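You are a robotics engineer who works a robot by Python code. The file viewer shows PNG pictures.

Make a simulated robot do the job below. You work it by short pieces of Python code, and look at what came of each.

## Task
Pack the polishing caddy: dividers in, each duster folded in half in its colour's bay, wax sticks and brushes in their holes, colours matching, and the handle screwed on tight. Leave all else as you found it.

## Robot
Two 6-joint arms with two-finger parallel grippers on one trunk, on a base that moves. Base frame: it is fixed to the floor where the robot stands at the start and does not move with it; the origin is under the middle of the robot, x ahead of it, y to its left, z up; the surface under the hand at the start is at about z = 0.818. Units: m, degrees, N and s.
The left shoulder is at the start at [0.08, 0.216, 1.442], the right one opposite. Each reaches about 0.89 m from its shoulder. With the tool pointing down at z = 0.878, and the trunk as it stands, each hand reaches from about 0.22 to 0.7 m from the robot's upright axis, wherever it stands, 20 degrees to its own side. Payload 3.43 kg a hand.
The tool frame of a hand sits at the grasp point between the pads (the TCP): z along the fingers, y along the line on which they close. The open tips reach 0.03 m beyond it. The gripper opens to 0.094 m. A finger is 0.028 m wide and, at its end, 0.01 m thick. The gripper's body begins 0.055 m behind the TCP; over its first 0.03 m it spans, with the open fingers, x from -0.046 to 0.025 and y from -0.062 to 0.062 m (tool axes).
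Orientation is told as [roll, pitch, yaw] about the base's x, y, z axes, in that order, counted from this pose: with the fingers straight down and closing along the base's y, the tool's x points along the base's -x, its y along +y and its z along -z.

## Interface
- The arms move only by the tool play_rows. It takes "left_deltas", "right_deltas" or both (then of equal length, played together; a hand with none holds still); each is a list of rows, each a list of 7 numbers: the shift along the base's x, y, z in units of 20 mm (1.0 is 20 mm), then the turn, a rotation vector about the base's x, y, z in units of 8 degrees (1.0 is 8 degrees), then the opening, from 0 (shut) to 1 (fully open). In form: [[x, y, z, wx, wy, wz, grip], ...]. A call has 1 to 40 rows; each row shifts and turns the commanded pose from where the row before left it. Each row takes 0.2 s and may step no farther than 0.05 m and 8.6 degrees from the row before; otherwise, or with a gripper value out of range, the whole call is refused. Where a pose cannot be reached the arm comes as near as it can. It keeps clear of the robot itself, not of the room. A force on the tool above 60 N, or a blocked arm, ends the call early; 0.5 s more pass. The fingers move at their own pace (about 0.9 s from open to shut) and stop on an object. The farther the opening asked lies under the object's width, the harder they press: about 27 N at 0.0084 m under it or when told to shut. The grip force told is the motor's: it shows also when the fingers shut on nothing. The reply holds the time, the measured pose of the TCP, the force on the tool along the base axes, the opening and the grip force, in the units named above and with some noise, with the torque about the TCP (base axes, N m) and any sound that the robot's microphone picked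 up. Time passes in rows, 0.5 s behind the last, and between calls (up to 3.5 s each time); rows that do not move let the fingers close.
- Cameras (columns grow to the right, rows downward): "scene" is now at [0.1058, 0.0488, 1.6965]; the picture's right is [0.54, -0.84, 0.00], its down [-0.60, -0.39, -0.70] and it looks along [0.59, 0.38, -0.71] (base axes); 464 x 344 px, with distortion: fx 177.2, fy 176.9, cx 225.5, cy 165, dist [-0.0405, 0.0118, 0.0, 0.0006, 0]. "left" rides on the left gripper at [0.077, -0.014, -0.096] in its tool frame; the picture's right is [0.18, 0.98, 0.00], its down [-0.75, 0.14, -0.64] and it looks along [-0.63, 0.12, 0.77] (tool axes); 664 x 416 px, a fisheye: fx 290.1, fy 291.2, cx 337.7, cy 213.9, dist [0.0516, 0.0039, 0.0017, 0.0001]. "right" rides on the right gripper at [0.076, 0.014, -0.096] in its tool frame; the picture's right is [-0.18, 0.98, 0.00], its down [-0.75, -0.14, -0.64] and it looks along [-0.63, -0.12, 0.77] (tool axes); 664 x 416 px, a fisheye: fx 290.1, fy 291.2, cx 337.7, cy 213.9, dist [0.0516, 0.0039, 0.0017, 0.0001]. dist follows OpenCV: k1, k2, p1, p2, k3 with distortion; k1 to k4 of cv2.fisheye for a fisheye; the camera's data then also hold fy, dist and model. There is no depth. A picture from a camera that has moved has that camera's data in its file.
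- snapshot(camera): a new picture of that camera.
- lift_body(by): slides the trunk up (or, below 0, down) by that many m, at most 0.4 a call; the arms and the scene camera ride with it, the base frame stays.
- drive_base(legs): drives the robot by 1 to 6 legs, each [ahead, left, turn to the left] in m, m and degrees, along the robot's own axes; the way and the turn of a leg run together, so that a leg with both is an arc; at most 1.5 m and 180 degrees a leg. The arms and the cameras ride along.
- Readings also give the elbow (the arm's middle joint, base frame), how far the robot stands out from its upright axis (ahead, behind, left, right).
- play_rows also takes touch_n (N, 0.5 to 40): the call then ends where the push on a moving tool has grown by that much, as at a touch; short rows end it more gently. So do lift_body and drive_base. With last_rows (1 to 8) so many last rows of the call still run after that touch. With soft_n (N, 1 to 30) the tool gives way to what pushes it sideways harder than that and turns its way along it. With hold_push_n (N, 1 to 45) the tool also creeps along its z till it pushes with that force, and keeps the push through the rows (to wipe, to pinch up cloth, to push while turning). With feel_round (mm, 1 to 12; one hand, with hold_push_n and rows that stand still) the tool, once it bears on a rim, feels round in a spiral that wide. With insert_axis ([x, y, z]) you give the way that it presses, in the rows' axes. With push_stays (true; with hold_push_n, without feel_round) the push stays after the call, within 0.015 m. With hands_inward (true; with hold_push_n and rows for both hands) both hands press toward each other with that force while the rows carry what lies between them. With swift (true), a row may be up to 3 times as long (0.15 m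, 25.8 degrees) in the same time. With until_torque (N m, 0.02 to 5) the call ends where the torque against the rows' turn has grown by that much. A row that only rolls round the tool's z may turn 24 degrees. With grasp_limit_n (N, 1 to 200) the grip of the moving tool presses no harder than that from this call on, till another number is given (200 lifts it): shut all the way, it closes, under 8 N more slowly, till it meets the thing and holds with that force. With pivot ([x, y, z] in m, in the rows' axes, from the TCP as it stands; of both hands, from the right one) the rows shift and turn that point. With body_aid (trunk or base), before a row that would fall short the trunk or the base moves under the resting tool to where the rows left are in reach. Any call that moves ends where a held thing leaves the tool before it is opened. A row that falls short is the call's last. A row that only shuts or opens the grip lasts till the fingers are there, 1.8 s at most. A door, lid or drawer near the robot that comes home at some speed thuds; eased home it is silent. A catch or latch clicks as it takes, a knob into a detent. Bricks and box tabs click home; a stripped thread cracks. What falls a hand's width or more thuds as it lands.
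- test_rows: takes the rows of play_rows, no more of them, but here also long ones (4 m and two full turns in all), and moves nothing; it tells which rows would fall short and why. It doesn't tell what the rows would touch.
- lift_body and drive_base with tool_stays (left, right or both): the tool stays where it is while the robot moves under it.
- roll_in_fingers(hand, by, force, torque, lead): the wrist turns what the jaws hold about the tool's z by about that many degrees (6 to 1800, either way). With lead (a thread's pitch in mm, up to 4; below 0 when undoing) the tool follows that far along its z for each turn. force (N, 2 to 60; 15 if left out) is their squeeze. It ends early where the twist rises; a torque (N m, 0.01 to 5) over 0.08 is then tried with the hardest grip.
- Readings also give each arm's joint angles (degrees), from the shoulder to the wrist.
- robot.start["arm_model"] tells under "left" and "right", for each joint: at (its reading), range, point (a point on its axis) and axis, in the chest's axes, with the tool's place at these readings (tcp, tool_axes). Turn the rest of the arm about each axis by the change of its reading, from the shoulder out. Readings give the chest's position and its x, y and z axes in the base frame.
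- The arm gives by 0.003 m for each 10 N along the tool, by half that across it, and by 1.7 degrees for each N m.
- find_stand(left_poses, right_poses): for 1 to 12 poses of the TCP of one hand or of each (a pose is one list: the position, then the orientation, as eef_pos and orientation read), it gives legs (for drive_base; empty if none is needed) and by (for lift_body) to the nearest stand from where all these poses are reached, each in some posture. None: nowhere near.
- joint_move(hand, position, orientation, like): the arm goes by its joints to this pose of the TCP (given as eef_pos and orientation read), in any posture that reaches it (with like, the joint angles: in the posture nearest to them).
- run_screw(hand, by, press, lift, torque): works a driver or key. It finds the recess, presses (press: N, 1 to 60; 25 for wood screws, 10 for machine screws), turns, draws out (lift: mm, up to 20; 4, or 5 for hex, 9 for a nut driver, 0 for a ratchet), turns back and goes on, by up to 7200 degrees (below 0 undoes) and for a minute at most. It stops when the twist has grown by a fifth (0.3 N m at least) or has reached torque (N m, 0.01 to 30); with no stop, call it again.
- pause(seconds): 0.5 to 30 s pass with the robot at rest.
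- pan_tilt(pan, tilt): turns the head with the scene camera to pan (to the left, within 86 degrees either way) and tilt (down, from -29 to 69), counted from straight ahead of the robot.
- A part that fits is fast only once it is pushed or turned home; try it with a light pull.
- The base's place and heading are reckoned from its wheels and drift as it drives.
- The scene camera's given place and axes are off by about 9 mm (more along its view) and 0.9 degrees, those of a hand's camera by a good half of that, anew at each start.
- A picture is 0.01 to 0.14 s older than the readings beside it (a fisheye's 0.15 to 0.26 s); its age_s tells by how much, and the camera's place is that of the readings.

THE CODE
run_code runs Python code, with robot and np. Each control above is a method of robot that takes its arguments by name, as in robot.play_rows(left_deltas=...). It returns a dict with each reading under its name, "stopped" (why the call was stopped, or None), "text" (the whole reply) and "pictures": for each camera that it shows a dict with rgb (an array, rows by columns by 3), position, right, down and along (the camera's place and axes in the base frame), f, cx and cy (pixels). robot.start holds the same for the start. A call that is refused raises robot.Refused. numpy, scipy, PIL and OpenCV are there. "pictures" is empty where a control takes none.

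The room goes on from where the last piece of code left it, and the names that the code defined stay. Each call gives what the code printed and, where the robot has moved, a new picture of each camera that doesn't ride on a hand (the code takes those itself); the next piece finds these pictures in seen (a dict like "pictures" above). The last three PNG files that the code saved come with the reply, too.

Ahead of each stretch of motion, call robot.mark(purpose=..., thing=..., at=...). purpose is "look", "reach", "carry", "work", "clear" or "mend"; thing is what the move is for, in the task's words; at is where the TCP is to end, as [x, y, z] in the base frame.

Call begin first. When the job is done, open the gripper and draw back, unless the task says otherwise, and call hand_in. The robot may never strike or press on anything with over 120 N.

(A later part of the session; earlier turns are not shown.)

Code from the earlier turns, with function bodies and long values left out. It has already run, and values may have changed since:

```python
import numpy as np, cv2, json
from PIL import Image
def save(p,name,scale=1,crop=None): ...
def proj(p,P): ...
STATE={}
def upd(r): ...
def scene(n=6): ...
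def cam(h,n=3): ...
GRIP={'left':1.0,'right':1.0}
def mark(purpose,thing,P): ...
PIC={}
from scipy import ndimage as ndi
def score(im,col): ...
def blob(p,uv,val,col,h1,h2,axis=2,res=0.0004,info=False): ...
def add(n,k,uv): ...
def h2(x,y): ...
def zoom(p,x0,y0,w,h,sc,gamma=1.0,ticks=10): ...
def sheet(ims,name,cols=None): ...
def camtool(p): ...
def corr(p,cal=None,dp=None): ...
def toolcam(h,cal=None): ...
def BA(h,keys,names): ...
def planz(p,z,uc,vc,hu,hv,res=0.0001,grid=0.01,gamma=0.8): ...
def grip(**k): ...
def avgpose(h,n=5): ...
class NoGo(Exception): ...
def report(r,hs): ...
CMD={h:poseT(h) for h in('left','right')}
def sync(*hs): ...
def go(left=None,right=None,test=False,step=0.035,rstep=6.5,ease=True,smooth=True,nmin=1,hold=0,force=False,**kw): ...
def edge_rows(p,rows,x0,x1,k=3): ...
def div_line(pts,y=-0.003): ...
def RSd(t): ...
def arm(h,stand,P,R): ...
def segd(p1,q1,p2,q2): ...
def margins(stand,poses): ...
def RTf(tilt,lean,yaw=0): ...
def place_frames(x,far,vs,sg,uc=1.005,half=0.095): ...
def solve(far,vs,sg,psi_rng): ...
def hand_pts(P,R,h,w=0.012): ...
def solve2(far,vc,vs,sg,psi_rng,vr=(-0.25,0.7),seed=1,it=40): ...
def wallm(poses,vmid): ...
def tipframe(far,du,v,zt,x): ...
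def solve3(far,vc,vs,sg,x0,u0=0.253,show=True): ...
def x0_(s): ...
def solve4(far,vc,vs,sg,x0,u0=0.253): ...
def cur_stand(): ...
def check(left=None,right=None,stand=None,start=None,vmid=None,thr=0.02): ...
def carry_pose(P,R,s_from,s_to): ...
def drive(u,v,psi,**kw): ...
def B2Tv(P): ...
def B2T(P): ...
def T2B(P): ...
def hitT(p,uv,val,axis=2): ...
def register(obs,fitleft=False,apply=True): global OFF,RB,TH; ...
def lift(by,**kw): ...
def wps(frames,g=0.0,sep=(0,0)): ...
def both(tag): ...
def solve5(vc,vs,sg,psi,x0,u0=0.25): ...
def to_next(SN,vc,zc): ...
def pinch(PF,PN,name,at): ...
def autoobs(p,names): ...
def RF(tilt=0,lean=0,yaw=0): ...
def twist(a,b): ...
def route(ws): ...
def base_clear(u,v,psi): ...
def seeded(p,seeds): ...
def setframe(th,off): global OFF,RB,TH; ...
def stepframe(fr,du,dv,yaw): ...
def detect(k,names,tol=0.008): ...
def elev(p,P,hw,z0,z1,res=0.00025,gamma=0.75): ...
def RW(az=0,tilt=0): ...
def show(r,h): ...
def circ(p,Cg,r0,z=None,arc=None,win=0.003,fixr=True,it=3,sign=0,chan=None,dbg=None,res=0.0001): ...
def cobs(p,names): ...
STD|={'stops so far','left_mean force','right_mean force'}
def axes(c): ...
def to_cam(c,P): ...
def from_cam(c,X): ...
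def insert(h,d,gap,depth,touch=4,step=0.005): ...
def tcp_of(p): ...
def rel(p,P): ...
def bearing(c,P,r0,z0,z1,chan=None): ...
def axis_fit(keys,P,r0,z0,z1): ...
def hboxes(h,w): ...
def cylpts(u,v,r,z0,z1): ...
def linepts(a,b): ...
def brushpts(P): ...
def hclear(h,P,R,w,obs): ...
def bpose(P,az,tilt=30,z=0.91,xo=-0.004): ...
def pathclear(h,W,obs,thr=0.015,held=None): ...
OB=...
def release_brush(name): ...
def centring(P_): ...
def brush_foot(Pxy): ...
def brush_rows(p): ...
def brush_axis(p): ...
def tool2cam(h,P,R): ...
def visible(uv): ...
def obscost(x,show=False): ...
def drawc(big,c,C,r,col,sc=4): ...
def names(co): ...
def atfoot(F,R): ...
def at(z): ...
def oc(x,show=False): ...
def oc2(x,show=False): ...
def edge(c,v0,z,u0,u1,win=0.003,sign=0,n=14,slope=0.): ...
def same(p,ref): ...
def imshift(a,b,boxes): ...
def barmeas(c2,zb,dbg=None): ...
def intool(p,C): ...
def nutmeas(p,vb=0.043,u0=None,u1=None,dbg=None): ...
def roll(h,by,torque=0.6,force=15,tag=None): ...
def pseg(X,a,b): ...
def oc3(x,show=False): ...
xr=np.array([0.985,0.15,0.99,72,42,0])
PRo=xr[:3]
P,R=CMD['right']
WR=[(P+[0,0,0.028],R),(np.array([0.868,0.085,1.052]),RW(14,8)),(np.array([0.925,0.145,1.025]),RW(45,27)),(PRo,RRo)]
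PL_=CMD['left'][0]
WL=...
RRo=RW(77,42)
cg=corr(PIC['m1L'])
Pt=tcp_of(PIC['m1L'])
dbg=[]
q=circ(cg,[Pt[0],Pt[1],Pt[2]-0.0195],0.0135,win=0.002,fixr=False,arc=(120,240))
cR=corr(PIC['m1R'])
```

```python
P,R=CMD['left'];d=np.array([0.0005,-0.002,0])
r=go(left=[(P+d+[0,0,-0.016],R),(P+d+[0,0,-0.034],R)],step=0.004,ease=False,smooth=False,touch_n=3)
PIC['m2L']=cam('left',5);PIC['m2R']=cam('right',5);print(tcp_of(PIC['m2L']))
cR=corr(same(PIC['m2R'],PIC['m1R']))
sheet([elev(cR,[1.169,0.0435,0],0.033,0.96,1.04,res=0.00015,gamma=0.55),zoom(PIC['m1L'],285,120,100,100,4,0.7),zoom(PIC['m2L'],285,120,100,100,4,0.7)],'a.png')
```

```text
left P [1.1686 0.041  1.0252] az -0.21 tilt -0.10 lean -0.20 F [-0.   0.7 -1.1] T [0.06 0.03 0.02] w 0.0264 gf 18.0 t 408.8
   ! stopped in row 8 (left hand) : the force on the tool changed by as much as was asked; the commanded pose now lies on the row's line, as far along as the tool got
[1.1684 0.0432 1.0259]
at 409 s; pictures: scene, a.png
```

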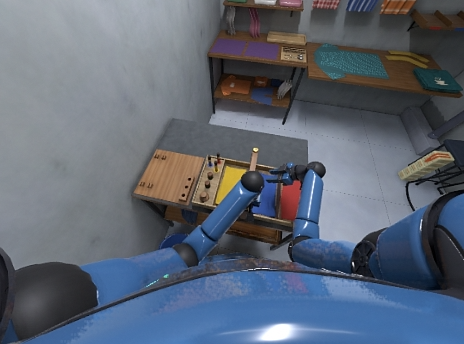

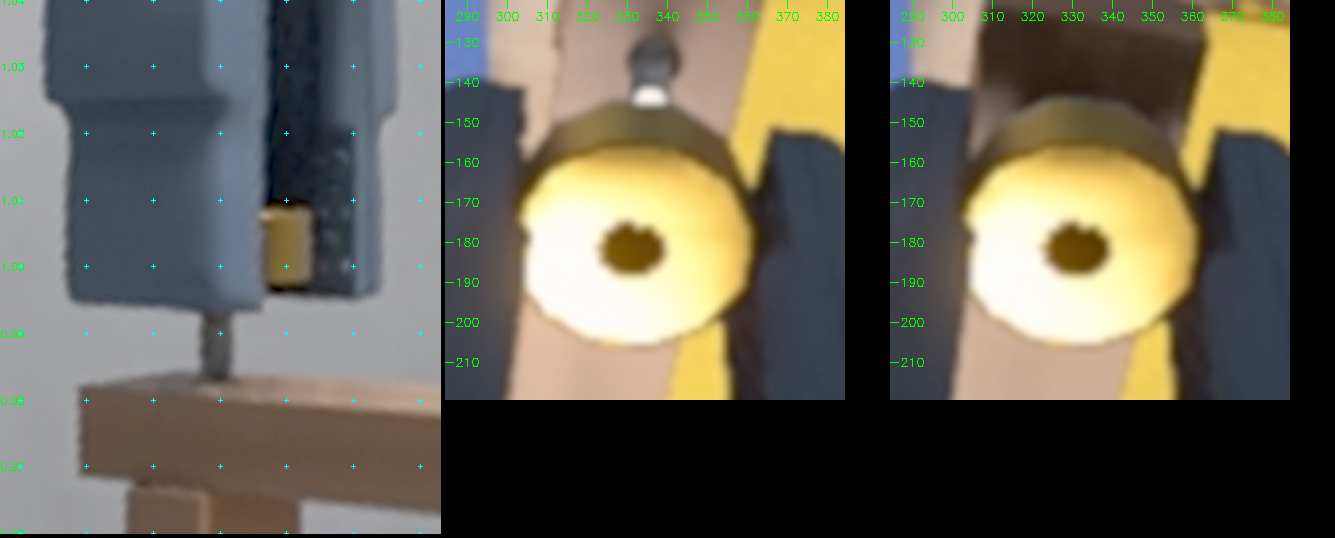

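```python
for k_ in('m1L','m2L'):
    cg=corr(PIC[k_]);Pt=tcp_of(PIC[k_]);q=circ(cg,[Pt[0],Pt[1],Pt[2]-0.018],0.0035,win=0.0025,fixr=False,sign=1)[0]
    e1=edge(cg,0.0305,0.983,1.174,1.184,0.002,n=5);e2=edge(cg,0.0305,0.983,1.07,1.11,0.002,n=5)
    v1=e1[0]+np.radians(e1[1])*(1.179-1.007);v2=e2[0]+np.radians(e2[1])*(1.09-1.007)
    # end of the bar
    us=np.arange(1.182,1.192,0.00005);X=np.stack(np.broadcast_arrays(us[None,:],np.linspace(0.035,0.054,12)[:,None],0.983),-1)
    uv=proj(cg,T2B(X.reshape(-1,3))).reshape(12,len(us),2).astype(np.float32);pr=cv2.remap(cg['rgb'].astype(np.float32),uv[...,0],uv[...,1],cv2.INTER_CUBIC).mean(0)
    g=np.linalg.norm(ndi.gaussian_filter1d(pr,8,axis=0,order=1),axis=1);ue=us[g[15:-15].argmax()+15]
    print(k_,Pt,'bore',q,'edge v',round(v1,5),round(v2,5),'bore-edge',round(q[1]-v1,5),round(q[1]-v2,5),'end u',round(ue,5),'end-bore',round(ue-q[0],5))
sheet([planz(corr(PIC[k_]),0.983,1.172,0.044,0.025,0.025,0.0001,grid=0.005,gamma=0.6) for k_ in('m1L','m2L')],'a.png')
print(imshift(PIC['m1R'],PIC['m2R'],[(570,100,632,168),(430,105,505,165)]))
```

```text
m1L [1.1678 0.0461 1.0496] bore [1.17   0.0462 1.0316] edge v 0.02993 0.03002 bore-edge 0.0163 0.01621 end u 1.1863 end-bore 0.01634
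m2L [1.1684 0.0432 1.0259] bore [1.1706 0.0434 1.0079] edge v 0.03007 0.03018 bore-edge 0.01329 0.01318 end u 1.1871 end-bore 0.01651
[([0.30000001192092896, 0.33000001311302185], 0.98), ([0.25999999046325684, 0.3100000023841858], 0.982)]
at 409 s; pictures: a.png
```

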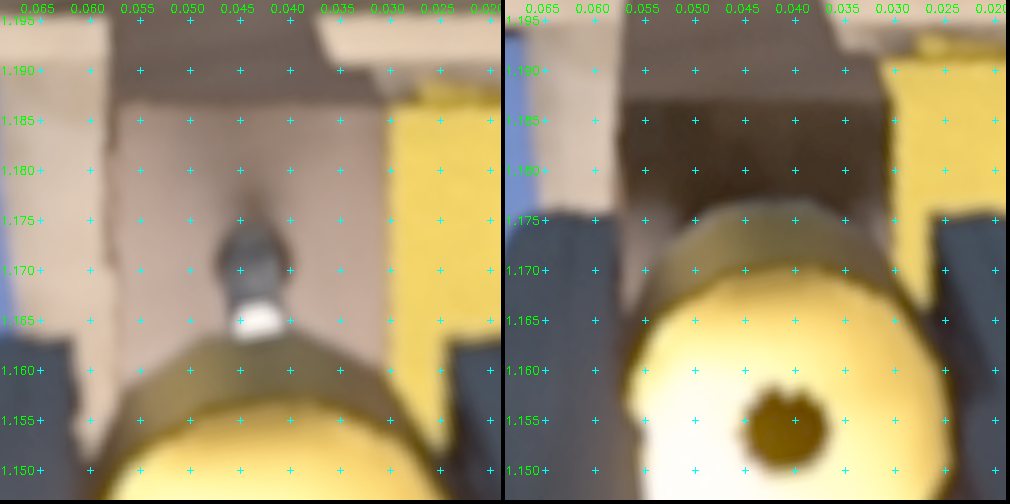

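```python
P,R=CMD['left'];d=np.array([0.0006,0.0009,0])
r=go(left=[(P+d+[0,0,0.0002],R),(P+d+[0,0,-0.0105],R)],step=0.0012,ease=False,smooth=False,touch_n=4)
PIC['m3L']=cam('left',5);PIC['m3R']=cam('right',5);print(tcp_of(PIC['m3L']))
cR=corr(same(PIC['m3R'],PIC['m1R']))
sheet([elev(cR,[1.169,0.0435,0],0.033,0.96,1.04,res=0.00015,gamma=0.55),zoom(PIC['m3L'],285,120,100,100,4,0.7)],'a.png')
```

```text
left P [1.1689 0.0433 1.0185] az -0.21 tilt -0.10 lean -0.10 F [ 0.9  0.4 -1.3] T [-0.05  0.06 -0.01] w 0.0268 gf 17.0 t 411.2
   ! stopped in row 10 (left hand) : the force on the tool changed by as much as was asked; the commanded pose now lies on the row's line, as far along as the tool got
[1.169  0.0449 1.0198]
at 411 s; pictures: scene, a.png
```

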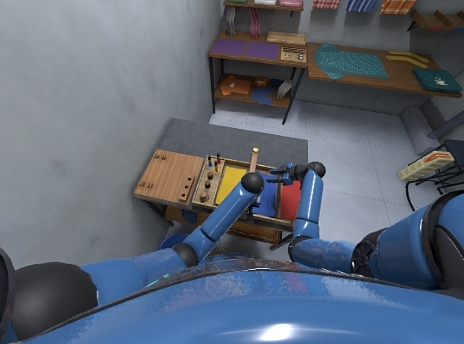

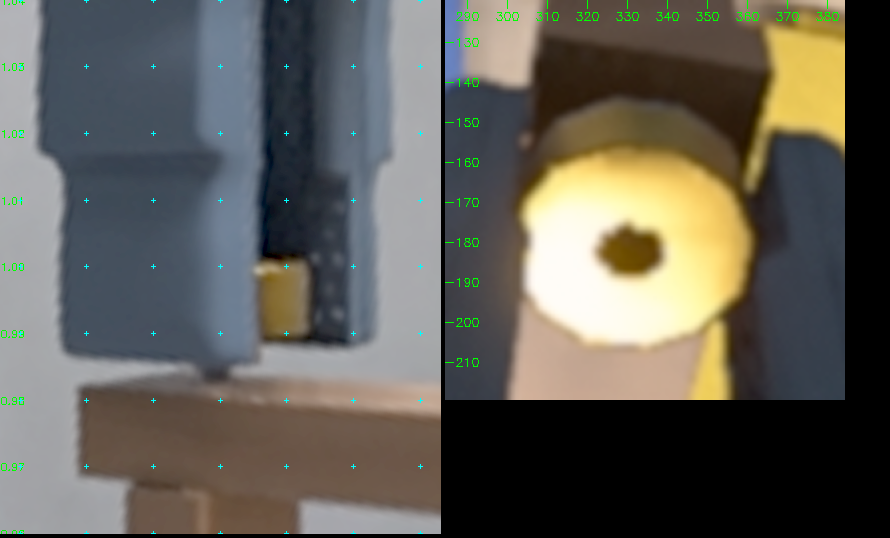

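```python
mark('work','second brass nut for the handle',CMD['left'][0]+[0,0,-0.0035])
r=grip(left=0.0,right=0.06,grasp_limit_n=200);show(r,'left')
r=roll('left',1800)
PIC['m4L']=cam('left',6);PIC['m4R']=cam('right',8);save(PIC['m4L'],'b.png',2);save(PIC['m4R'],'c.png',2)
cR=corr(PIC['m4R']);dbg=[];q=nutmeas(PIC['m4L']);cg=corr(PIC['m4L'])
sheet([elev(cR,[1.169,0.0435,0],0.033,0.955,1.02,res=0.00015,gamma=0.55),elev(cR,[0.85,0.0435,0],0.033,0.955,1.02,res=0.00015,gamma=0.55),planz(cg,q[0][2],q[0][0],q[0][1],0.008,0.008,0.00004,grid=0.002)],'a.png')
```

```text
left P [1.1689 0.0433 1.0185] az -0.21 tilt -0.00 lean -0.10 F [-1.1 -1.1 -1.6] T [0.01 0.03 0.04] w 0.0262 gf 26.8 t 412.2
left P [1.1701 0.0428 1.0145] az 179.40 tilt 0.50 lean 0.60 F [ 0.3 -0.4 -0.1] T [-0.03  0.01  0.  ] w 0.0413 gf 0.0 t 472.2
{'fingers rolled': 1080.0, 'strokes': 7} None
outer (array([1.1733, 0.0426, 0.9952]), 0.01358, 53, 61) tcp [1.1714 0.042  1.0147] cam [1.0971 0.0309 1.1026]
at 472 s; pictures: scene, b.png, c.png, a.png
```

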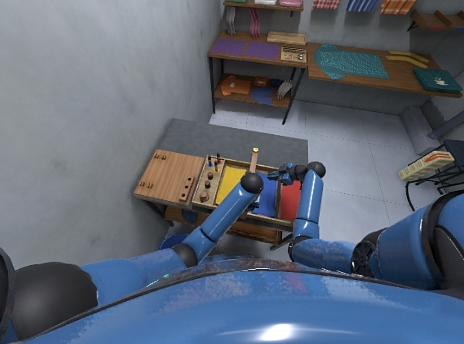

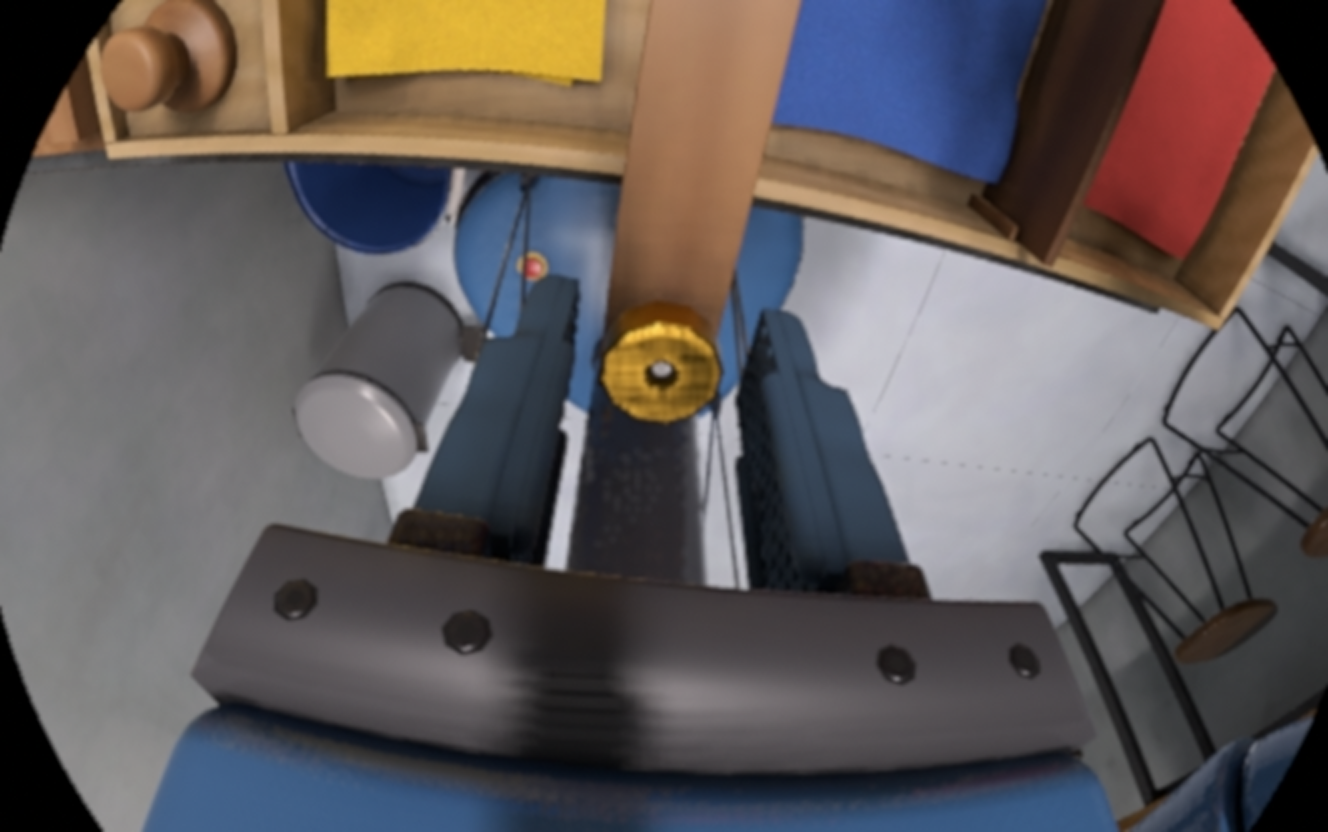

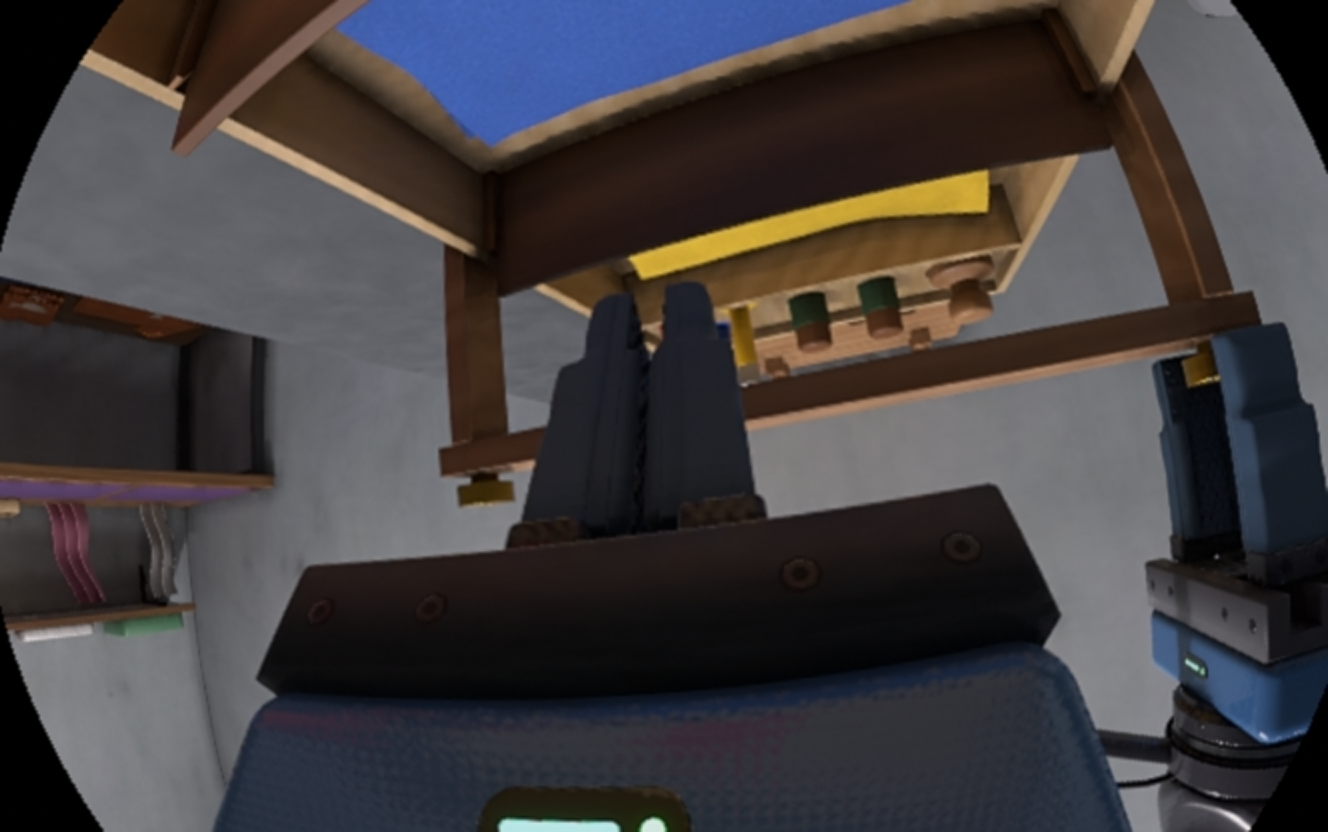

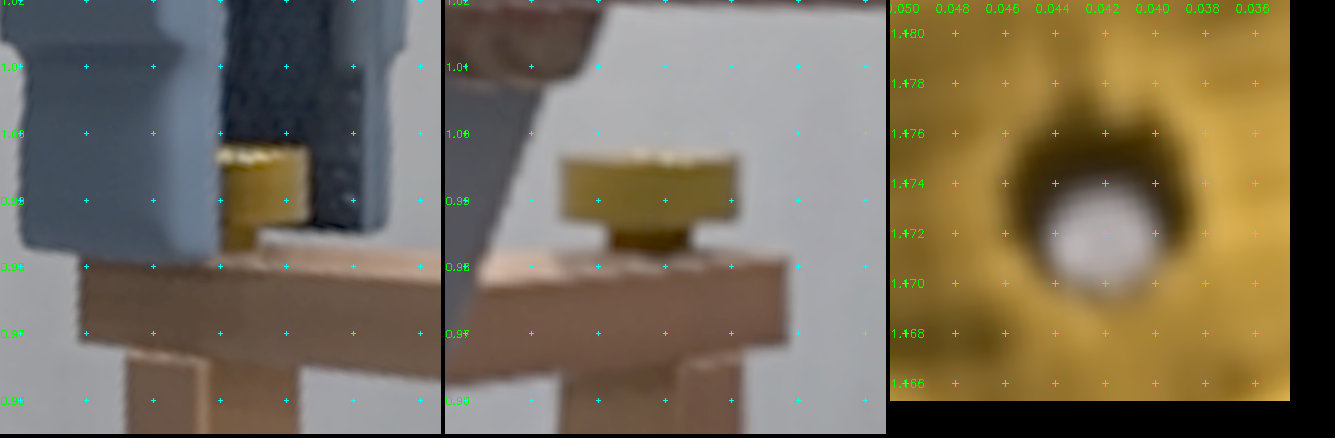

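```python
P,R=CMD['left']
r=go(left=[(P+[0,0,0.0015],R)],step=0.004)
r=roll('left',720)
PIC['m5L']=cam('left',6);PIC['m5R']=cam('right',8);save(PIC['m5L'],'b.png',2)
cR=corr(PIC['m5R']);q=nutmeas(PIC['m5L']);cg=corr(PIC['m5L'])
sheet([elev(cR,[1.169,0.0435,0],0.033,0.955,1.02,res=0.00015,gamma=0.55),elev(cR,[0.85,0.0435,0],0.033,0.955,1.02,res=0.00015,gamma=0.55),planz(cg,q[0][2],q[0][0],q[0][1],0.008,0.008,0.00004,grid=0.002)],'a.png')
print(STATE['left_joint angles'])
```

```text
left P [1.1695 0.0425 1.0159] az 179.40 tilt 0.50 lean 0.60 F [-0.6  0.5  0. ] T [ 0.01 -0.03  0.  ] w 0.0413 gf 0.0 t 472.7
left P [1.1704 0.0431 1.0151] az 178.99 tilt 0.90 lean 0.10 F [-0.3 -0.2 -0.1] T [-0.   -0.01 -0.01] w 0.041 gf 0.0 t 523.2
{'fingers rolled': 720.0, 'strokes': 5} None
outer (array([1.1724, 0.042 , 0.9956]), 0.01387, 33, 61) tcp [1.1709 0.0422 1.0151] cam [1.0958 0.0324 1.1024]
[-49.5, 12.3, 0.0, 95.5, 0.5, -108.5, -149.5]
at 523 s; pictures: scene, b.png, a.png
```

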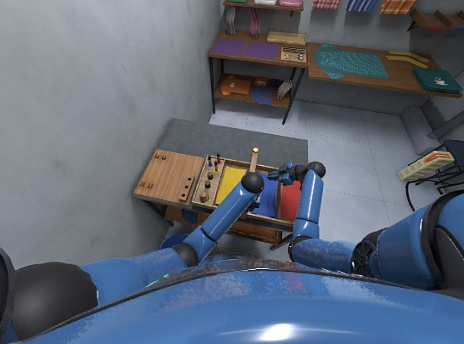

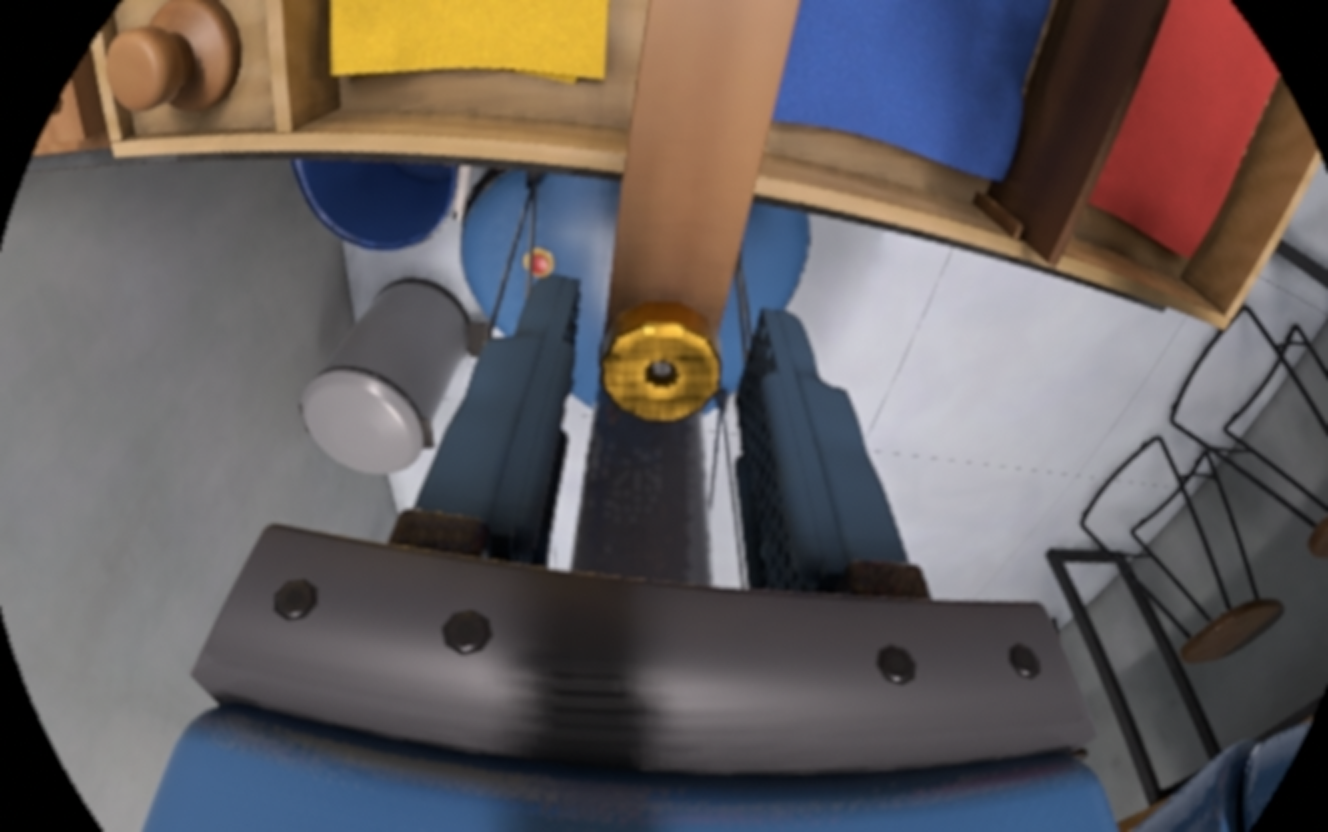

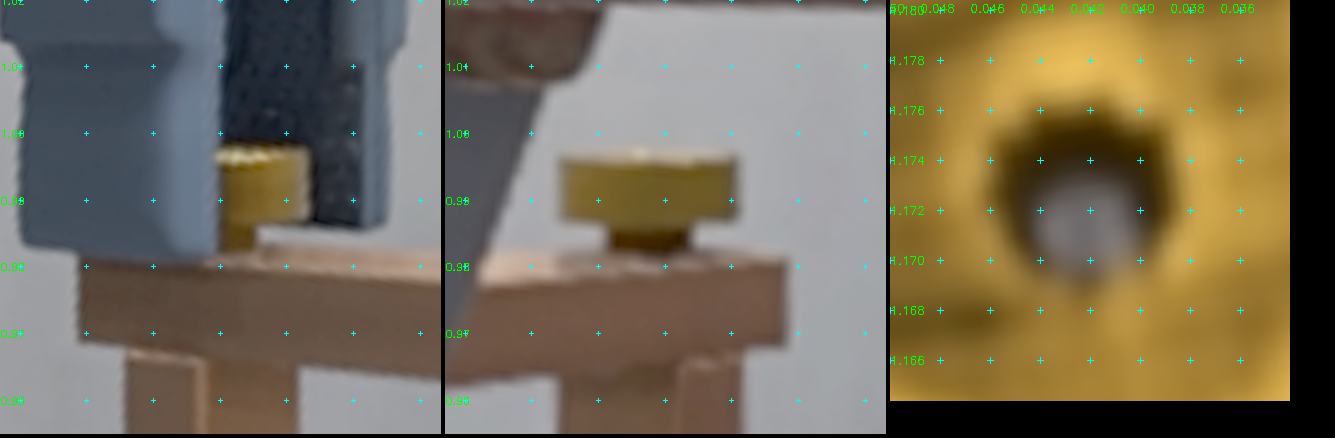

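```python
print(r['text']);print(STD)
ims=[]
for k_ in('m3R','m4R','m5R'):
    cR=corr(same(PIC[k_],PIC['m4R']));ims.append(elev(cR,[1.169,0.0435,0],0.02,0.975,1.008,res=0.0001,gamma=0.5))
ims+= [zoom(PIC['m4L'],295,145,72,72,6,0.7),zoom(PIC['m5L'],295,145,72,72,6,0.7)]
sheet(ims,'a.png',3)
```

```text
clock: 523.2
left_eef_pos: [1.0621, 0.4898, 1.0151]
left_orientation: [0.1, -0.9, 21.7]
left_ft_force: [-0.2, -0.3, -0.1]
left_mean force: [0.22, 0.13, 0.04]
left_wrist_torque: [0.0, -0.01, -0.01]
left_width: 0.041
left_gripper_force: 0.0
left_joint angles: [-49.5, 12.3, 0.0, 95.5, 0.5, -108.5, -149.5]
left_elbow: [1.3679, 0.4414, 1.158]
right_eef_pos: [0.8503, 0.516, 0.99]
right_orientation: [0.3, -42.3, -80.3]
right_ft_force: [0.0, -0.2, 0.2]
right_mean force: [0.02, 0.11, 0.07]
right_wrist_torque: [0.0, 0.0, 0.04]
right_width: 0.0066
right_gripper_force: 0.0
right_joint angles: [26.2, 4.6, 0.0, 91.1, 42.1, -91.2, -82.5]
right_elbow: [1.1384, 0.7332, 1.1457]
trunk travel left (down, up): [-0.837, 0.003]
robot x, y, heading: [1.4018, 0.6378, -139.1]
stands out: [0.529, 0.409, 0.35, 0.451]
chest position: [1.3999, 0.6401, 1.5058]
chest axes: [[-0.7566, -0.6539, -0.0002], [0.6539, -0.7566, 0.0001], [-0.0002, 0.0, 1.0]]
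head pan, tilt: [-5.0, 57.9]
stops so far: 1
fingers rolled: 720.0
strokes: 5
{'head pan, tilt', "left joints allow a turn about the tool's z of", 'pictures', 'left_wrist_torque', 'right_ft_force', 'left_mean force', 'right_elbow', 'right_orientation', 'right_gripper_force', 'left_gripper_force', 'right_width', 'arm_model', 'stopped', 'left_eef_pos', 'trunk travel left (down, up)', 'right_eef_pos', 'text', 'left_joint angles', 'robot x, y, heading', 'chest axes', 'stands out', 'chest position', 'right_joint angles', 'right_mean force', 'left_ft_force', 'stops so far', 'clock', 'right_wrist_torque', "right joints allow a turn about the tool's z of", 'left_width', 'left_orientation', 'left_elbow'}
at 523 s; pictures: a.png
```

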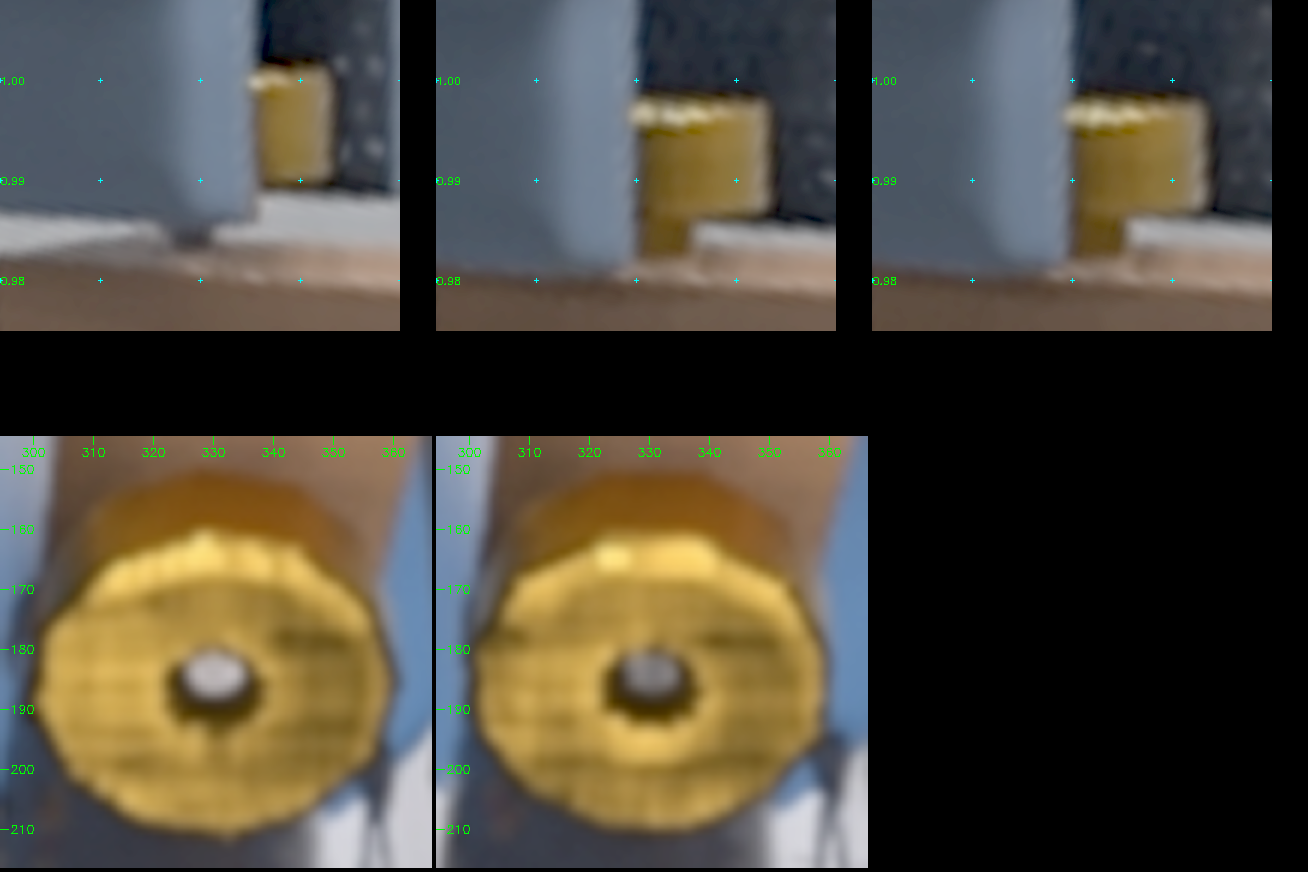

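```python
def phase(p,C):
    cg=corr(p);ang=np.radians(np.arange(0,360,2.));rs=np.arange(0.0115,0.0155,0.00004)
    X=np.array(C)+np.c_[np.cos(ang),np.sin(ang),0*ang][:,None,:]*rs[None,:,None]
    uv=proj(cg,T2B(X.reshape(-1,3))).reshape(len(ang),len(rs),2).astype(np.float32);pr=cv2.remap(cg['rgb'].astype(np.float32),uv[...,0],uv[...,1],cv2.INTER_CUBIC)
    g=np.linalg.norm(ndi.gaussian_filter1d(pr,5,axis=1,order=1),axis=2);rr=rs[g[:,8:-8].argmax(1)+8]
    rr=np.clip(rr-ndi.median_filter(rr,15,mode='wrap'),-0.0004,0.0004);z=(rr*np.exp(12j*ang)).mean()
    return round(np.degrees(np.angle(z))/12,1),round(abs(z)*2000,3)   # angle of a corner (deg), amplitude (mm)
for k_,C_ in(('m4L',[1.1713,0.0424,0.9975]),('m5L',[1.1706,0.042,0.9975]),('n6R',[0.8503,0.0421,0.997]),('n7R',[0.8503,0.0417,0.9965]),('m1L',[1.169,0.0461,1.0301])): print(k_,phase(PIC[k_],C_))
sheet([planz(corr(PIC[k_]),0.9975,1.171,0.042,0.018,0.018,0.00008,grid=0.01) for k_ in('m4L','m5L')],'a.png')
```

```text
m4L (np.float64(15.0), np.float64(0.177))
m5L (np.float64(-8.5), np.float64(0.122))
n6R (np.float64(-4.9), np.float64(0.058))
n7R (np.float64(-9.7), np.float64(0.155))
m1L (np.float64(-11.8), np.float64(0.07))
at 523 s; pictures: a.png
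```

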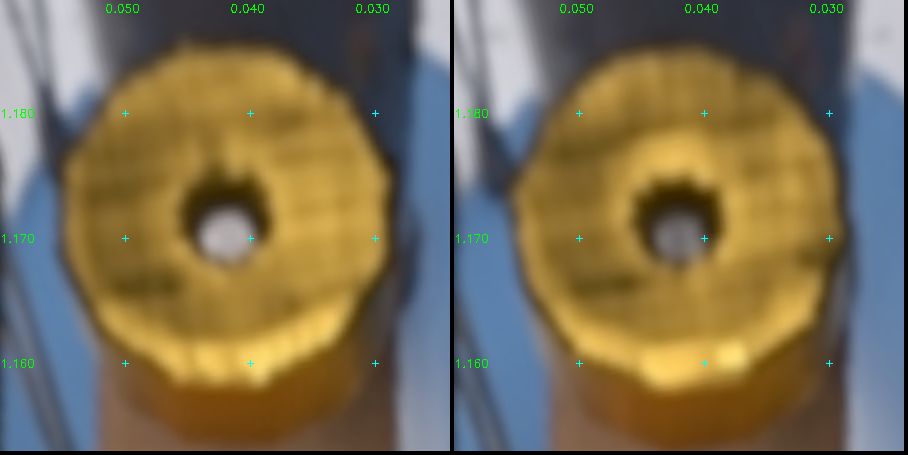

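```python
P,R=CMD['left']
Pc=np.array([1.1702,0.0429,P[2]+0.001])
r=go(left=[(Pc,RW(228,0),0.42),(Pc,RW(276.5,0),0.36)],rstep=8,smooth=False)
r=grip(left=0.0,grasp_limit_n=200);show(r,'left')
rows=[[0,0,0,0,0,-2.0/8,0]]*36
print(robot.test_rows(left_deltas=rows)['text'])
r=upd(robot.play_rows(left_deltas=rows,until_torque=0.6));sync('left');report(r,['left']);print(r['stopped'],r['left_joint angles'])
PIC['m6L']=cam('left',6);PIC['m6R']=cam('right',8);save(PIC['m6L'],'b.png',2)
cR=corr(same(PIC['m6R'],PIC['m4R']));Image.fromarray(elev(cR,[1.169,0.0435,0],0.033,0.96,1.015,res=0.00012,gamma=0.5)).save('a.png')
```

```text
left P [1.17   0.0429 1.0166] az -83.51 tilt 0.10 lean -0.20 F [-0.4 -0.9 -0.6] T [-0.02 -0.04  0.01] w 0.0343 gf 0.1 t 526.7
left P [1.1711 0.0423 1.0169] az -83.51 tilt 0.10 lean -0.20 F [ 0.2 -0.5  0.4] T [-0.04 -0.1  -0.02] w 0.027 gf 26.8 t 527.3
every row is in reach
left P [1.1711 0.0418 1.0174] az -117.01 tilt 0.10 lean -0.20 F [ 0.1 -0.3  0.3] T [0.14 0.21 0.01] w 0.0253 gf 27.2 t 532.8
   ! stopped in row 18 (left hand) : the torque grew by the amount asked; the commanded pose is now the measured one
stopped in row 18 (left hand): the torque grew by the amount asked; the commanded pose is now the measured one [-49.7, 11.9, 0.0, 96.2, 0.1, -108.4, -85.5]
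at 533 s; pictures: scene, b.png, a.png
```

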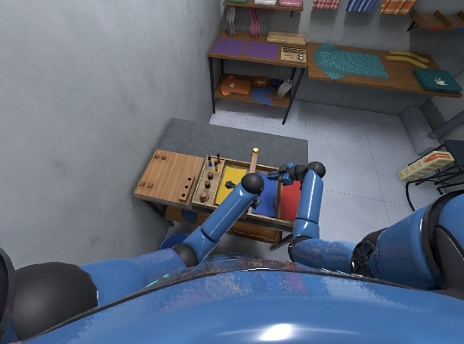

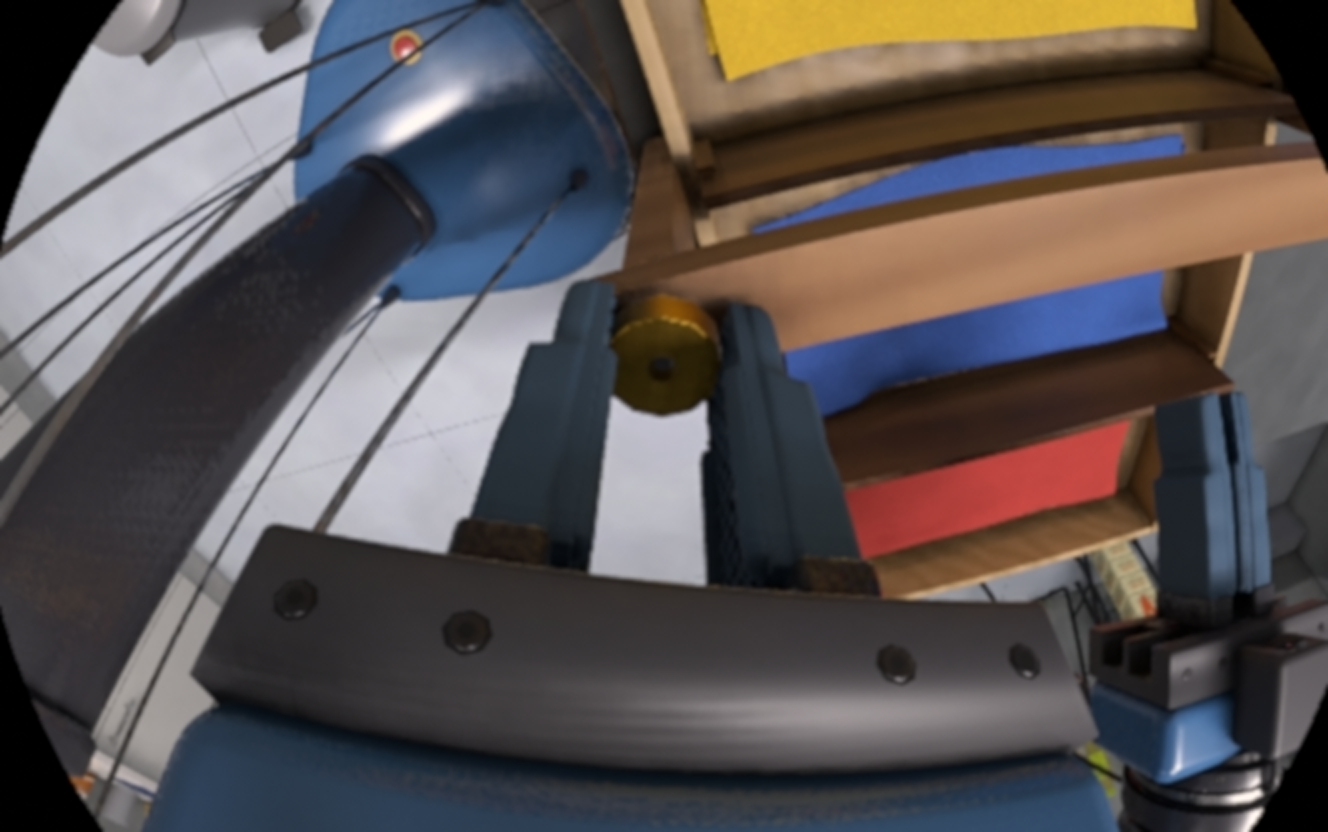

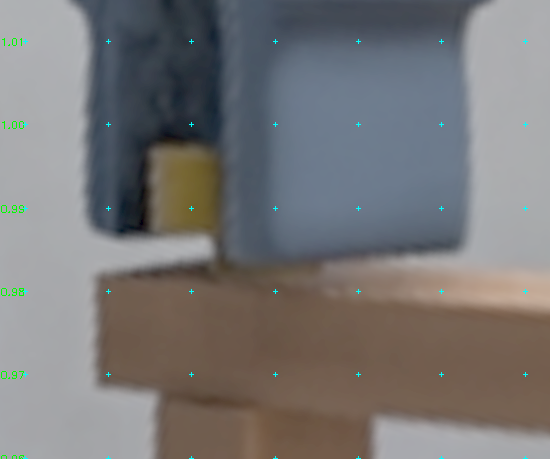

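```python
P,R=CMD['left'];Pr,Rr=CMD['right']
WL=[(P+[0,0,0.029],R,0.44),(np.array([1.135,-0.02,1.055]),RW(-100,0),0.6),(np.array([1.06,-0.2,1.065]),RW(-55,4),0.85),(np.array([1.05,-0.38,1.06]),RW(-25,12),1.0)]
WR=[(Pr+[0,0.02,0.012],Rr,0.15),(Pr+[0,0.075,0.035],RW(76,40),0.4),(np.array([0.995,0.35,1.05]),RW(73,33),0.8),(np.array([1.0,0.45,1.06]),RW(70,28),1.0)]
GRIP['left']=0.44;OB['nutB']=cylpts(1.1703,0.043,0.0138,0.982,0.998)
check(WL,WR,thr=0.03);pathclear('left',WL,OB,0.02);pathclear('right',WR,OB,0.02);ok=go(WL,WR,test=True)
if ok:
    mark('clear','handle and caddy',WL[-1][0]);r=grip(left=0.44)
    r=go(WL,WR,step=0.032,hold=1)
    PIC['endL']=cam('left',5);PIC['endR']=cam('right',5);PIC['endS']=scene(6)
    save(PIC['endL'],'a.png',2);save(PIC['endR'],'b.png',2);save(PIC['endS'],'c.png',5,(120,120,340,260))
else: GRIP['left']=0.0
```

```text
margins {'lj6': (-0.005, 11), 'lpost': (-0.01, 0), 'ltorso': (0.009, 2), 'rj6': (-0.008, 37)}
   clear {'posts': (0.0134, 0), 'bar': (0.0053, 0), 'nutB': (0.0055, 0)}
   clear {}
17 rows: every row is in reach
left P [ 1.0497 -0.3778  1.0601] az -25.15 tilt 12.00 lean -0.20 F [0.8 0.6 0.5] T [-0.   -0.05 -0.02] w 0.0921 gf 0.0 t 537.8
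right P [1.001  0.4502 1.0598] az 70.04 tilt 28.20 lean 0.10 F [-1.1  0.6 -0.8] T [-0.01  0.    0.02] w 0.0928 gf 0.0 t 537.8
at 538 s; pictures: scene, a.png, b.png, c.png
```

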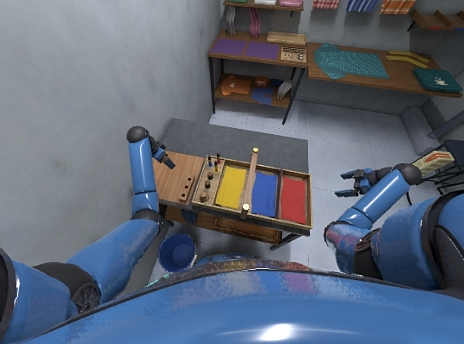

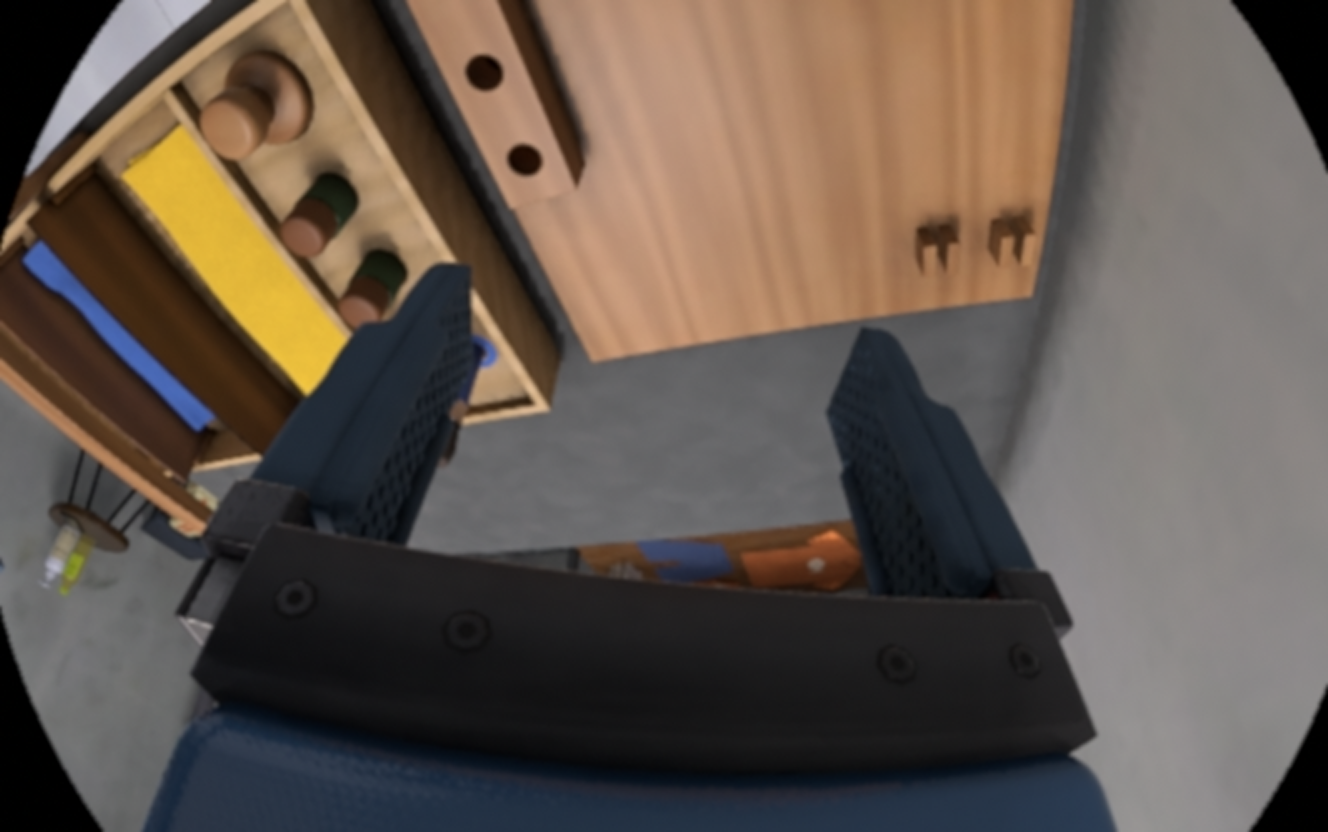

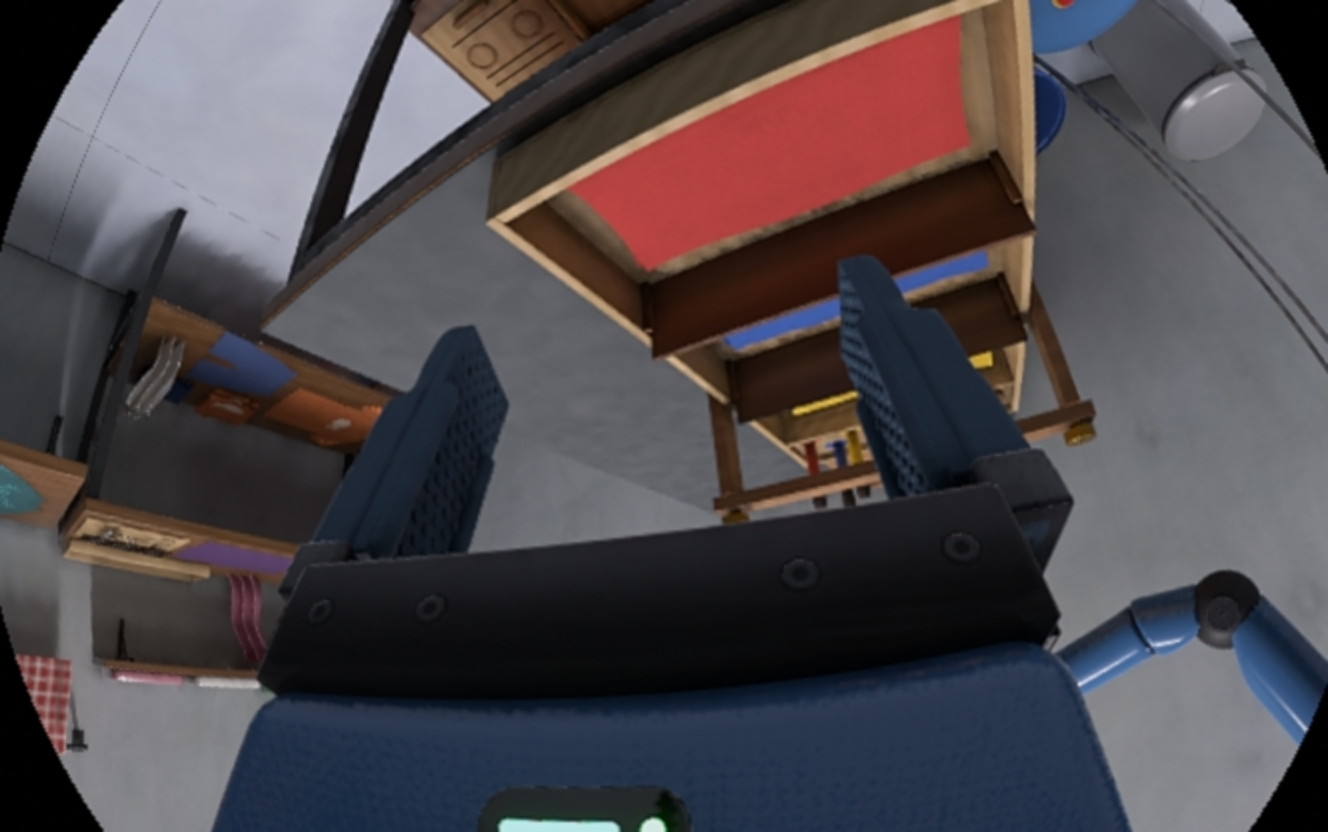

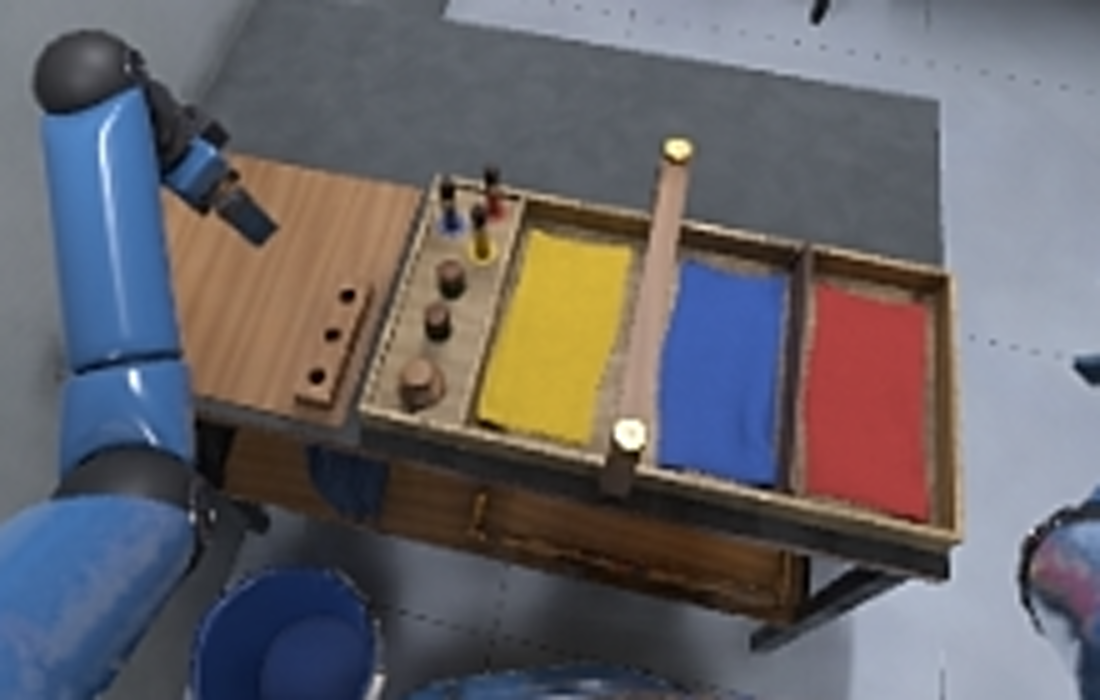

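Request:
hand_in()

```text
Handed in.
```

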